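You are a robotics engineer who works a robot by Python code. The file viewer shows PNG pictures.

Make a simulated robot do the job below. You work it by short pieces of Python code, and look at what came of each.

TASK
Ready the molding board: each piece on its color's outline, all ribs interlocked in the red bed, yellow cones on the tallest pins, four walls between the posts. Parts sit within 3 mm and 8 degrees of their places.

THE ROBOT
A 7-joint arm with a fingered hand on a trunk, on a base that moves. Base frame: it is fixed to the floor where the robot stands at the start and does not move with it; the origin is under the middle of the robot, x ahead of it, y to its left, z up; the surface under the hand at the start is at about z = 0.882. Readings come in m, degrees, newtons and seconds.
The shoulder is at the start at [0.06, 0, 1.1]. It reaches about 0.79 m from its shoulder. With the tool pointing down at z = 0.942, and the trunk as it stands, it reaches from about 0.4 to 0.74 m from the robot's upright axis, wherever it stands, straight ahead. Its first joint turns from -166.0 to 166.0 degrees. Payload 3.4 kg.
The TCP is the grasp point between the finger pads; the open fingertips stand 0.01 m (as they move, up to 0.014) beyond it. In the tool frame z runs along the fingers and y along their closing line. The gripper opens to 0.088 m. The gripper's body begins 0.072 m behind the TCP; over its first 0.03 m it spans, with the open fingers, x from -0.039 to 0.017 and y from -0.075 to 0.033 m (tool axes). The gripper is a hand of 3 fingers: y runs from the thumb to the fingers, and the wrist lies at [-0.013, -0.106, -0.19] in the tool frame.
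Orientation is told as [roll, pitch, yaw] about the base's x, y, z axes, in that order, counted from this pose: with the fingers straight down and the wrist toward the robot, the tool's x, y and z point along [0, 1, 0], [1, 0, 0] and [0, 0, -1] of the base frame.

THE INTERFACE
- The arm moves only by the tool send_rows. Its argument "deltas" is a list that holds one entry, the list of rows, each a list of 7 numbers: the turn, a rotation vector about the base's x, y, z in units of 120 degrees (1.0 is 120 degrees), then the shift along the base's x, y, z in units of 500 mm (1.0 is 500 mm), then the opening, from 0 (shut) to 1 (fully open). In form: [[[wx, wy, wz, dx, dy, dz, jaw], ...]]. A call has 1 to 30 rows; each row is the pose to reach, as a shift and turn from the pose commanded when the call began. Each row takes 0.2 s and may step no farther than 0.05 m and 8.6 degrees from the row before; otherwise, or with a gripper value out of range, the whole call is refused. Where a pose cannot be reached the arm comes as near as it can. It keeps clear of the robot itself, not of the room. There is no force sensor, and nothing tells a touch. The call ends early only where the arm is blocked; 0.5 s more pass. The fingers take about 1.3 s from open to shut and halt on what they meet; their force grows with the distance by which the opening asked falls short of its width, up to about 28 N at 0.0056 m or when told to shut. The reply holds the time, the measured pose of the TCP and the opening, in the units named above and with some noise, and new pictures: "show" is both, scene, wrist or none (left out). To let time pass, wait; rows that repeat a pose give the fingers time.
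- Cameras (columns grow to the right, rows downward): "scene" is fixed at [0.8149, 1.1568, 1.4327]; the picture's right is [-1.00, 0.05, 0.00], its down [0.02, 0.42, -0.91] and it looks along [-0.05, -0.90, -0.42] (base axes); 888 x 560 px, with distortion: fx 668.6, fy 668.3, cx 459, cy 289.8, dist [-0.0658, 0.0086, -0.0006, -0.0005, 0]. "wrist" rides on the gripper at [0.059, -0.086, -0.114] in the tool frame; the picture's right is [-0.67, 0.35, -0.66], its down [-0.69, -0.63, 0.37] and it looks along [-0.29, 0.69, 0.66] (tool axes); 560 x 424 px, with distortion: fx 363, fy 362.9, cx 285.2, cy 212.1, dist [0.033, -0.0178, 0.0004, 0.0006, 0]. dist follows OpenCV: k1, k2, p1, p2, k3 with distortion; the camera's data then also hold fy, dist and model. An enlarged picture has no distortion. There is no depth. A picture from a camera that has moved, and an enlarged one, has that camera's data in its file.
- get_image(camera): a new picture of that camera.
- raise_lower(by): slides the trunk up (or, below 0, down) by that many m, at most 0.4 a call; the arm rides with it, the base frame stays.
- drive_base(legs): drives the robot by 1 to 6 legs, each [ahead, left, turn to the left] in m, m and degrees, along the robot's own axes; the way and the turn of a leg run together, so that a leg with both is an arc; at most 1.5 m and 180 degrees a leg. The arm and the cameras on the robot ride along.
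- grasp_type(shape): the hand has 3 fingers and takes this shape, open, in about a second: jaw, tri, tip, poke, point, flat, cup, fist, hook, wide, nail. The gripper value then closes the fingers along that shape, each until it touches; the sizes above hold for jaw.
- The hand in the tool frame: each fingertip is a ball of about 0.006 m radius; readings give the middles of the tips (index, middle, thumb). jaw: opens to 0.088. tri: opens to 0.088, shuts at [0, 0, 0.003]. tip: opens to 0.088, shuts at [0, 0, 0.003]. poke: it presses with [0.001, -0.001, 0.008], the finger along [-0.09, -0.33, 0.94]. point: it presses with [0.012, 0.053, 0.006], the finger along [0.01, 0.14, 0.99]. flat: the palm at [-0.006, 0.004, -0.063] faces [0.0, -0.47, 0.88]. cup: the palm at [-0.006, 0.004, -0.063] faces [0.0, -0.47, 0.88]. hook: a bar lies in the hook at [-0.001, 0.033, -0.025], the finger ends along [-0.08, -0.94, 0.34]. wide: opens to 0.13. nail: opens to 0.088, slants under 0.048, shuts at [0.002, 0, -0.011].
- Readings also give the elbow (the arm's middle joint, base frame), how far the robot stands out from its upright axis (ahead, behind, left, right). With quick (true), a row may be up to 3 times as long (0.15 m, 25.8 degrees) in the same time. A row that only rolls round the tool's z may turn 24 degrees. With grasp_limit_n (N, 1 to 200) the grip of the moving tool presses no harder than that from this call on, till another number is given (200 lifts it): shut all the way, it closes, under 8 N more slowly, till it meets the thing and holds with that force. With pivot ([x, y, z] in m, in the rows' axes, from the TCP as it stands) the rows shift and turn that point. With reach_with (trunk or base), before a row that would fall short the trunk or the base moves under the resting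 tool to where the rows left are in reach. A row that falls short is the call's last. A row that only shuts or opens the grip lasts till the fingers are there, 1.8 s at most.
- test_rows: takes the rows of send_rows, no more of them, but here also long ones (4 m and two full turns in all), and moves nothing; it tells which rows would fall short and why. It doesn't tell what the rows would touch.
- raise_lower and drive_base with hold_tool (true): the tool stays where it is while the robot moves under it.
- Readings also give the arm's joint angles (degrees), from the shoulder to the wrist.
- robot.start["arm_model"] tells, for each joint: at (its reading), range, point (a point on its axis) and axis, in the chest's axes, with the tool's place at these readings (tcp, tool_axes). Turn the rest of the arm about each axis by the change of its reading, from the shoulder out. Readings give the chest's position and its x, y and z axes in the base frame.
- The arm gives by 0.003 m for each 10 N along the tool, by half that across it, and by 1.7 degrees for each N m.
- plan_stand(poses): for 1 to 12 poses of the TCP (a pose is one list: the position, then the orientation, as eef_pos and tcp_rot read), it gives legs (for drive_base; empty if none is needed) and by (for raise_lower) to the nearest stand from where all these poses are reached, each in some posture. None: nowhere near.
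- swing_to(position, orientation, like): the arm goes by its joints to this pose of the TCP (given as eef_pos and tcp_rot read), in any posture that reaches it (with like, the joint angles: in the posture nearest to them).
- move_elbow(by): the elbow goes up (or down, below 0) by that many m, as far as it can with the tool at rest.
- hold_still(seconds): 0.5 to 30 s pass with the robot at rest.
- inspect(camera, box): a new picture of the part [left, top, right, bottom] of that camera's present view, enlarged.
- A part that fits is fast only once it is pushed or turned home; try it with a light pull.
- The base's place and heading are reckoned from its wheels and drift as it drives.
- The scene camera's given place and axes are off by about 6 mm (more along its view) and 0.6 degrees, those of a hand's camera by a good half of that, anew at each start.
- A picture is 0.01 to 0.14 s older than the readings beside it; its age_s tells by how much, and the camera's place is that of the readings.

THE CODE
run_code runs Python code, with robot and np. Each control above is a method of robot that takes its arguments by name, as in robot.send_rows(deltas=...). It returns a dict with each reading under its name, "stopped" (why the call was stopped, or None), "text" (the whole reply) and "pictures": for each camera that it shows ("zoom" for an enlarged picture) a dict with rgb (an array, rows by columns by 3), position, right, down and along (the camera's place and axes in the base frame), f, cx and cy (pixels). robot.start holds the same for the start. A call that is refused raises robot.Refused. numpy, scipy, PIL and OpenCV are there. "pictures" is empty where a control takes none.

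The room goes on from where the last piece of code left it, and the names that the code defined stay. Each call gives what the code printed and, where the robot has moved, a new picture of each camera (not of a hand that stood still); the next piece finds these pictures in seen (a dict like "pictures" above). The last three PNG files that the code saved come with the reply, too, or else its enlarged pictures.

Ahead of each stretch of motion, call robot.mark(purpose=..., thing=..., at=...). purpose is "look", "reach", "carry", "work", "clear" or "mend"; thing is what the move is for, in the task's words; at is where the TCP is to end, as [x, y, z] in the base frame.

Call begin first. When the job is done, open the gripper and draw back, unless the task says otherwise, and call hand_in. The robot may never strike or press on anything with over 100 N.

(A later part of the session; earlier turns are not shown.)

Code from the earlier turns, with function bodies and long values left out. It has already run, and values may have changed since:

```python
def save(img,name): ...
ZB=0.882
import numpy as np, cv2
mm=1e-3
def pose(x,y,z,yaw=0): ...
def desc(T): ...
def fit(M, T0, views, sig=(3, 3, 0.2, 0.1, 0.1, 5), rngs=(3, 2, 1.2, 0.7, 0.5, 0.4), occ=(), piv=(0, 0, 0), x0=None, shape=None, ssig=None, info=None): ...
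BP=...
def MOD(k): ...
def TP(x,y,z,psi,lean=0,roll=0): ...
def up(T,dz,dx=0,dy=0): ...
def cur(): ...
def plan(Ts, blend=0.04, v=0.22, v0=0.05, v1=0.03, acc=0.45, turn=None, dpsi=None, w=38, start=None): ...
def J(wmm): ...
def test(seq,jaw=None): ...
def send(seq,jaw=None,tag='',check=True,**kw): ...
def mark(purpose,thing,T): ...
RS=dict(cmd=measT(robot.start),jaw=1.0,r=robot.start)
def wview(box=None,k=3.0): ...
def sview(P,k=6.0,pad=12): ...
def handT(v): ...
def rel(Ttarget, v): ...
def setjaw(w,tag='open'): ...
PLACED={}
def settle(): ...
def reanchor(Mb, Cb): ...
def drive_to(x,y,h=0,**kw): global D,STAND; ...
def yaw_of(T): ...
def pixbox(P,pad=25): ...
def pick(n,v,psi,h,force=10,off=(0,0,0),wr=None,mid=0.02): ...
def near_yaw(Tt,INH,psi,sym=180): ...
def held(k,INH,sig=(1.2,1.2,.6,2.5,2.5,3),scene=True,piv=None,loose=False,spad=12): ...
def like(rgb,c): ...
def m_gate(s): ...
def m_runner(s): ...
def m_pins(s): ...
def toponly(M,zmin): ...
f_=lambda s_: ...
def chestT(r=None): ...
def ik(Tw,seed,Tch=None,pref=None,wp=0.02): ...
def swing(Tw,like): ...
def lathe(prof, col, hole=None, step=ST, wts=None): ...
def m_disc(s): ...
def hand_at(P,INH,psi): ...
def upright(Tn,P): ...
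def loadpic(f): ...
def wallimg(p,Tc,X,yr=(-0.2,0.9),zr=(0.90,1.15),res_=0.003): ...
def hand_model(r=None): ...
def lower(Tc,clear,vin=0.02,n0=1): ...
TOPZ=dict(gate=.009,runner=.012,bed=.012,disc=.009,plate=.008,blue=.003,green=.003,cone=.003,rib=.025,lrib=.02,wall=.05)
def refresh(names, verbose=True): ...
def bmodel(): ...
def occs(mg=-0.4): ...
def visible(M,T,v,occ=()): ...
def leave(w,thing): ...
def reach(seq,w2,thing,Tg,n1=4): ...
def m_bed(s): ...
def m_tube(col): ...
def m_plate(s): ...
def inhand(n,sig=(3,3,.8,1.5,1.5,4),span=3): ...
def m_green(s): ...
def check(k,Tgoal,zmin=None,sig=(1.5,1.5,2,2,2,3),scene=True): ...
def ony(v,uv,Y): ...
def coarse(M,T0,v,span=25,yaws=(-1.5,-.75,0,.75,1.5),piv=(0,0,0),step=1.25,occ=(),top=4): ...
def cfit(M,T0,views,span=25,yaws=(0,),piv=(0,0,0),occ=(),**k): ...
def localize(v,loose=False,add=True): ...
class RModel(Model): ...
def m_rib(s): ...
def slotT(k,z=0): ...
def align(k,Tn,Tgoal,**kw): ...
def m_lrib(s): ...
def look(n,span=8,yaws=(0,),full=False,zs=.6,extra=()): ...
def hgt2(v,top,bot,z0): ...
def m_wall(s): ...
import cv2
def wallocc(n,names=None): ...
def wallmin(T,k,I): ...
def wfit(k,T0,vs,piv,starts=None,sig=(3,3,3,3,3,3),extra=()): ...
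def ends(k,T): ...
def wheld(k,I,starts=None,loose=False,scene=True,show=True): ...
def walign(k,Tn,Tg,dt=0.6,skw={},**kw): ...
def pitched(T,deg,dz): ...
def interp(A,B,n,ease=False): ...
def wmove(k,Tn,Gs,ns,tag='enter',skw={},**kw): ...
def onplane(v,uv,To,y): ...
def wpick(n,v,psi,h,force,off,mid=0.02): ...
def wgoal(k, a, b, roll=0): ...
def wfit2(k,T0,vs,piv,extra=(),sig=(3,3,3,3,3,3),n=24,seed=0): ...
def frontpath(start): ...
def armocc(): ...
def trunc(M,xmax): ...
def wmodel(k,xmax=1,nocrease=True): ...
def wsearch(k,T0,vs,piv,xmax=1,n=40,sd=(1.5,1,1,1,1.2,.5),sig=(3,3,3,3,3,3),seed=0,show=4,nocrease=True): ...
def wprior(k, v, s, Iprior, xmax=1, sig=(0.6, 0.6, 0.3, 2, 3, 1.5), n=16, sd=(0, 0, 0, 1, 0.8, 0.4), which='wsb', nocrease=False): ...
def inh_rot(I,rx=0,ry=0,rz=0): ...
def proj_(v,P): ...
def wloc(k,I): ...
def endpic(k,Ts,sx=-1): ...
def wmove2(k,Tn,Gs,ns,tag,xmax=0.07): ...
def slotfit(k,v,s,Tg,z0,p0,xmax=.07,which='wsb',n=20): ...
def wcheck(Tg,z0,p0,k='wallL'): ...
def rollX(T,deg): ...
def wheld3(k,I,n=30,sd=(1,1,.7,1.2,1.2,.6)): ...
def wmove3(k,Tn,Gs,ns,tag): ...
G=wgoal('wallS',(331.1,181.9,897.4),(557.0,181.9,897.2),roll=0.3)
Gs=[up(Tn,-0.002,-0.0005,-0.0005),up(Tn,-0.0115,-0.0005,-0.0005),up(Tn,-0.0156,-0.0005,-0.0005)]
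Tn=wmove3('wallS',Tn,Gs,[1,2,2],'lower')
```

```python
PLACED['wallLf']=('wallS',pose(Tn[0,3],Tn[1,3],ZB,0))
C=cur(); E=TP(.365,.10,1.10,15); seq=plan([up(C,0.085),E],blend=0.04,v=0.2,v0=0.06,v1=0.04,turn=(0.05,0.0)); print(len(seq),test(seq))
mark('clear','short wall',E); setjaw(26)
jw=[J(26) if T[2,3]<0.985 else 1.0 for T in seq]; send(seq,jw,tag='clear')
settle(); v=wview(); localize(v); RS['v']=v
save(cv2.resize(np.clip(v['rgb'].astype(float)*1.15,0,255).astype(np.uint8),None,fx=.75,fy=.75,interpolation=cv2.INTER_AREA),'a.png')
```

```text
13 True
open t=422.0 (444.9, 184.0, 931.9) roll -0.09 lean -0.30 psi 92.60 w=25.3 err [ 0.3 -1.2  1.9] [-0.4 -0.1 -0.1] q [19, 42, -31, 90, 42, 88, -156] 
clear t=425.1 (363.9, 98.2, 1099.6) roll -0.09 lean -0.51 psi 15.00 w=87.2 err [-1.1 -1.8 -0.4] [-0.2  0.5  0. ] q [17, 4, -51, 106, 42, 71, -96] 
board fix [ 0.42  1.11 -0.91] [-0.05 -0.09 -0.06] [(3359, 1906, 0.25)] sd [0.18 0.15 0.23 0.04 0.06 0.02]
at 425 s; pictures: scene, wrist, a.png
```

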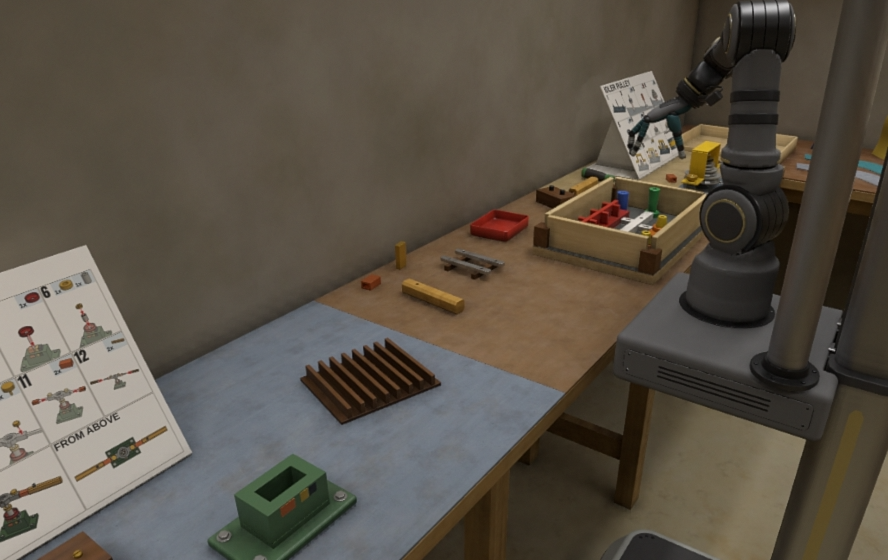

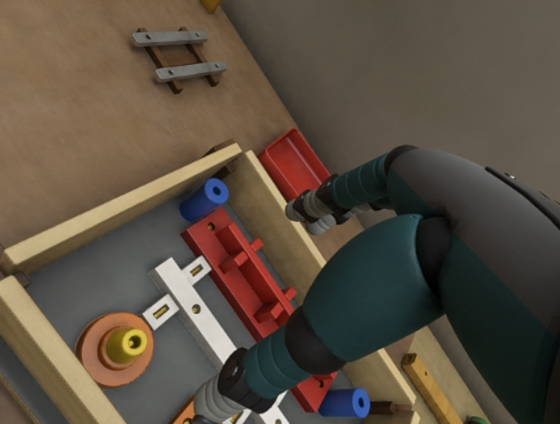

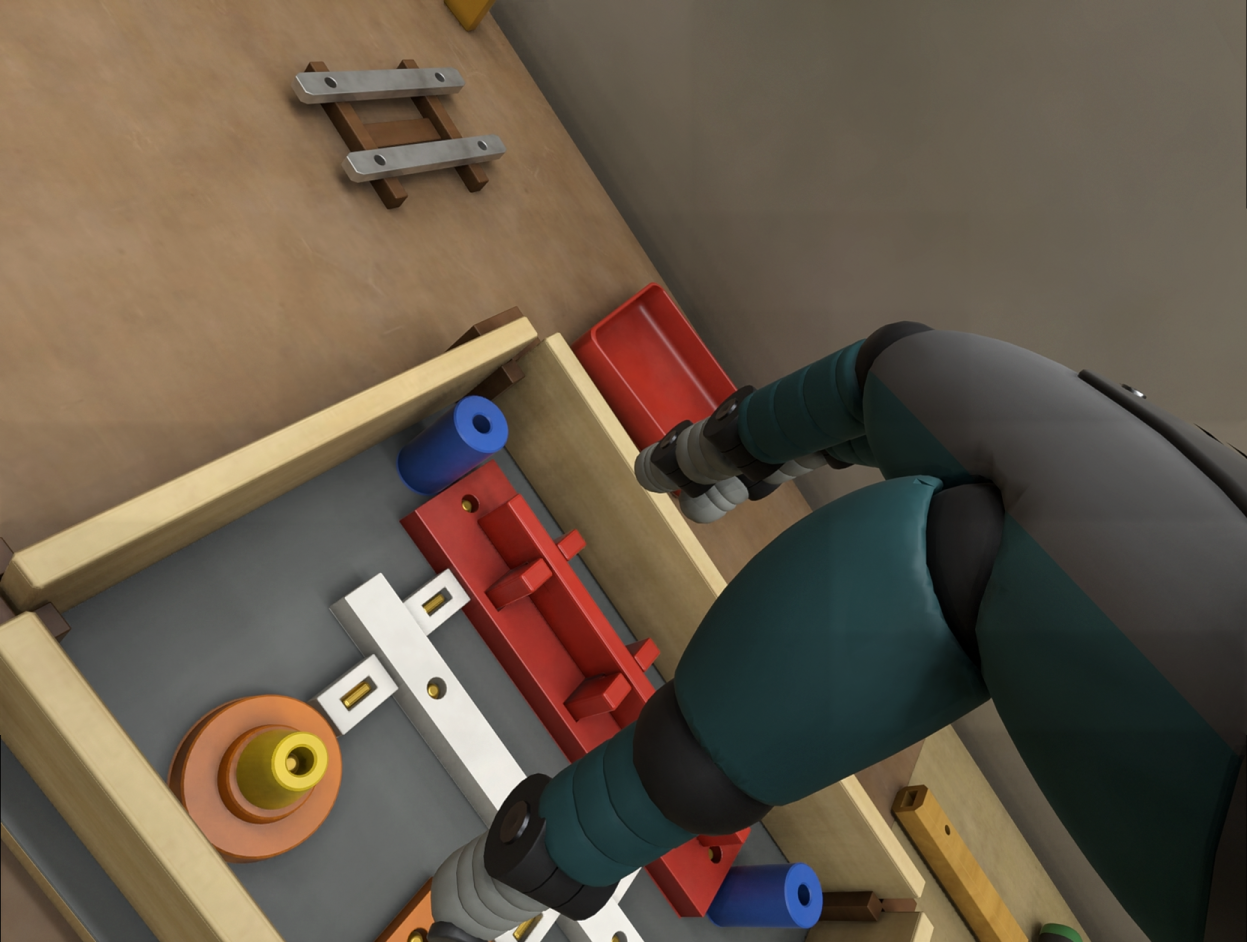

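```python
P=np.array([[x,y,z] for x in (.304,.584) for y in (-.2,.2) for z in (.882,.955)]); s=sview(P,k=6.0,pad=4); s['occ']=[(BP,np.eye(4),0)]
v['occ']=[(hand_model(),handT(v),3*mm),(BP,np.eye(4),0)]
for n,(k,T) in PLACED.items():
    oc=[(MOD(kk),TT,0.3*mm) for m,(kk,TT) in PLACED.items() if m!=n]
    try:
        o=fit(toponly(MOD(k),TOPZ[k]),T,[v,s],sig=(1,1,1,.3,.3,1.5 if k not in('blue','cone','disc','green') else .001),rngs=(1.5,1,.7,.5),occ=oc); print(n.ljust(7),desc(o['T']),o['stats'],np.round(o['x'][:3]/mm,1))
    except RuntimeError: print(n,'hidden')
now=robot.get_image(camera='scene')['pictures']['scene']['rgb']; st=robot.start['pictures']['scene']['rgb']
save(np.vstack([st,now]),'a.png')
save(cv2.resize(np.clip(s['rgb'].astype(float)*1.25,0,255).astype(np.uint8),None,fx=1.1,fy=1.1,interpolation=cv2.INTER_CUBIC),'b.png')
```

```text
gB      (464.3, -50.3, 882.9) mm tilt -0.07 -0.01 yaw -0.07 [(137, 26, 0.19), (131, 131, 0.08)] [-0.1  0.1  0.1]
gD      (412.5, -29.5, 882.9) mm tilt -0.06 0.11 yaw -0.44 [(108, 42, 0.18), (155, 155, 0.09)] [-0.  -0.   0.1]
gA      (465.6, 100.1, 882.7) mm tilt 0.01 0.01 yaw 0.19 [(139, 137, 0.12)] [ 0.1  0.  -0.1]
gC      (412.7, 90.6, 882.3) mm tilt 0.02 0.08 yaw -0.35 [(160, 160, 0.13)] [ 0.3 -0.1 -0.5]
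disc    (368.4, 89.5, 882.3) mm tilt 0.25 -0.09 yaw -35.18 [(458, 315, 0.22), (12, 7, 0.3)] [ 0.3 -0.2  0.1]
runner  (438.8, 1.6, 882.2) mm tilt 0.04 0.08 yaw -0.05 [(246, 176, 0.08), (217, 205, 0.07)] [-0.1  0.1  0.2]
bed     (508.7, 19.9, 882.4) mm tilt -0.04 -0.11 yaw 0.24 [(283, 223, 0.11), (129, 120, 0.06)] [-0.1  0.1  0.1]
blueR   (509.3, -115.3, 882.0) mm tilt 0.07 -0.15 yaw -0.00 [(247, 163, 0.21), (191, 133, 0.18)] [ 0.2 -0.1  0. ]
plate   (375.5, -29.6, 882.4) mm tilt -0.02 -0.04 yaw -0.19 [(59, 26, 0.08), (154, 92, 0.18)] [-0.   0.1  0.1]
green   (439.3, -141.5, 882.1) mm tilt -0.11 -0.07 yaw 0.00 [(330, 244, 0.21)] [-0.1 -0.3  0.1]
blueL   (509.2, 155.0, 882.1) mm tilt -0.06 -0.01 yaw 0.00 [(268, 152, 0.2)] [ 0.  -0.2  0.1]
ribM    (508.8, 19.8, 882.2) mm tilt -0.00 0.00 yaw 0.80 [(101, 96, 0.11), (95, 61, 0.12)] [-0.1 -0.   0.2]
ribL    (508.6, 85.1, 882.2) mm tilt -0.03 -0.02 yaw 0.04 [(101, 101, 0.07), (91, 58, 0.12)] [0.  0.4 0.2]
ribR    (508.9, -45.4, 882.1) mm tilt 0.01 0.04 yaw 0.50 [(14, 0, 0.39), (95, 58, 0.12)] [-0.3 -0.1  0.1]
lrib    (509.3, 20.0, 898.3) mm tilt 0.03 -0.04 yaw 0.06 [(186, 176, 0.15), (270, 260, 0.1)] [-0.1  0.3  0.1]
coneR   (375.8, -30.2, 902.2) mm tilt -0.02 -0.02 yaw 0.00 [(130, 86, 0.14)] [0.2 0.  0.2]
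coneL   (368.7, 89.9, 902.3) mm tilt -0.01 0.03 yaw -0.00 [(178, 142, 0.18), (131, 101, 0.13)] [ 0.  -0.1  0.3]
wallR   (444.0, -181.9, 882.1) mm tilt 0.03 0.06 yaw -179.81 [(17, 17, 0.06), (244, 127, 0.19)] [-0.5  0.1  0.1]
wallB   (565.3, 0.4, 882.3) mm tilt 0.21 0.14 yaw -89.82 [(244, 224, 0.1), (368, 360, 0.07)] [-0.8  0.8  0.3]
wallF   (321.8, -0.4, 882.1) mm tilt -0.02 -0.04 yaw -90.22 [(109, 108, 0.12), (368, 345, 0.05)] [-0.4 -0.4  0.1]
wallLf  (444.5, 181.7, 882.2) mm tilt 0.04 -0.00 yaw -0.05 [(244, 219, 0.14), (244, 127, 0.15)] [-0.5 -0.6  0.2]
at 425 s; pictures: a.png, b.png
```

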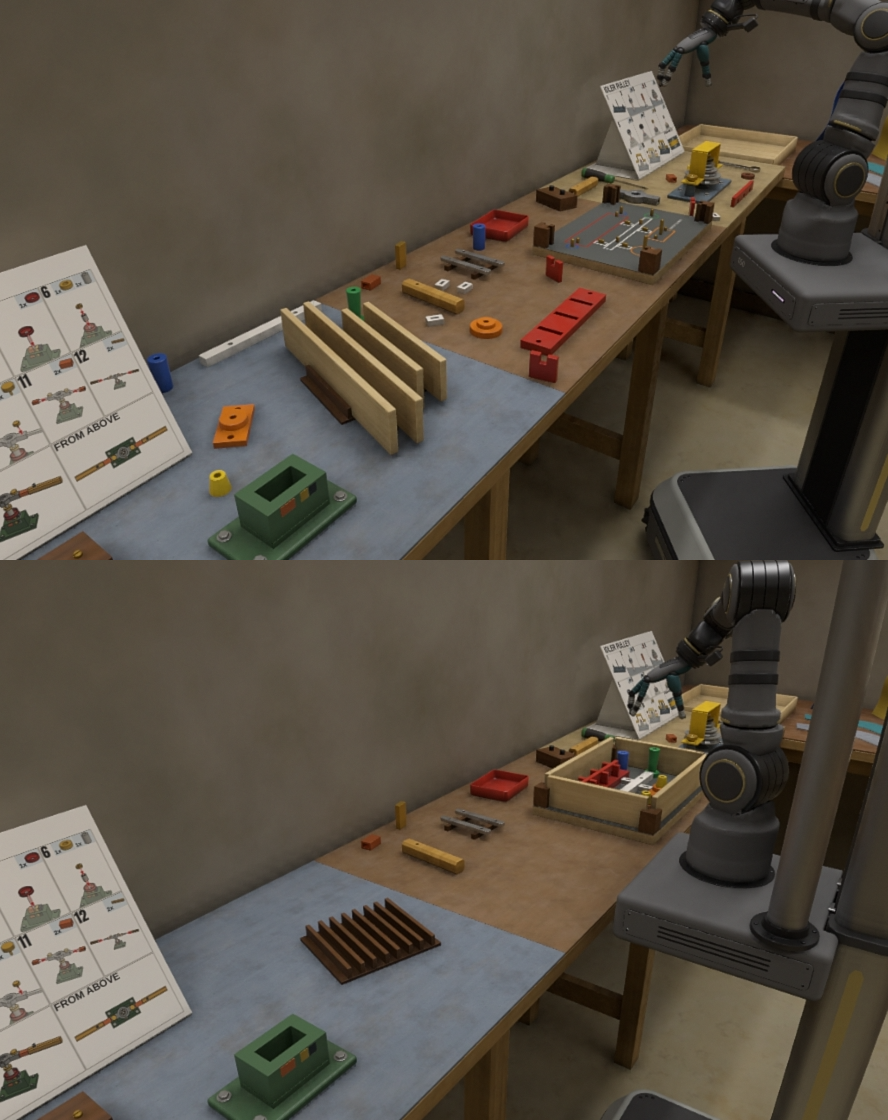

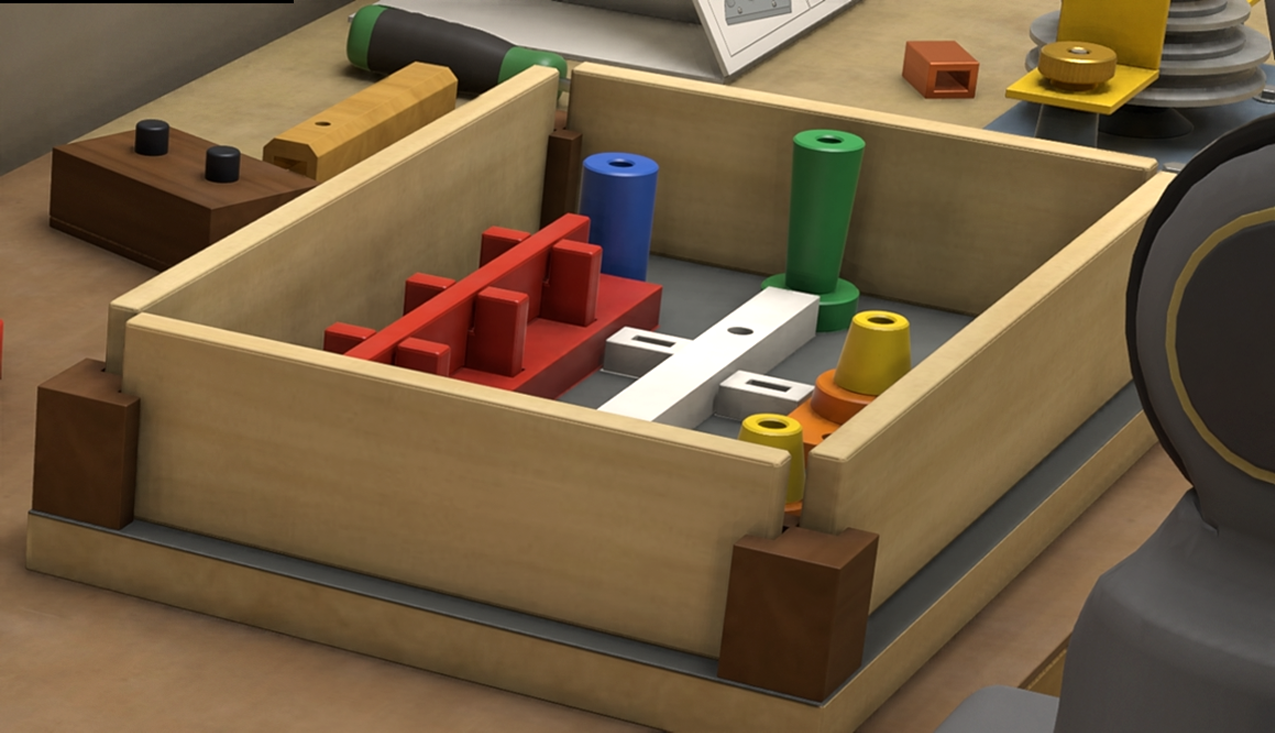

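Request:
hand_in()

```text
Handed in.
```

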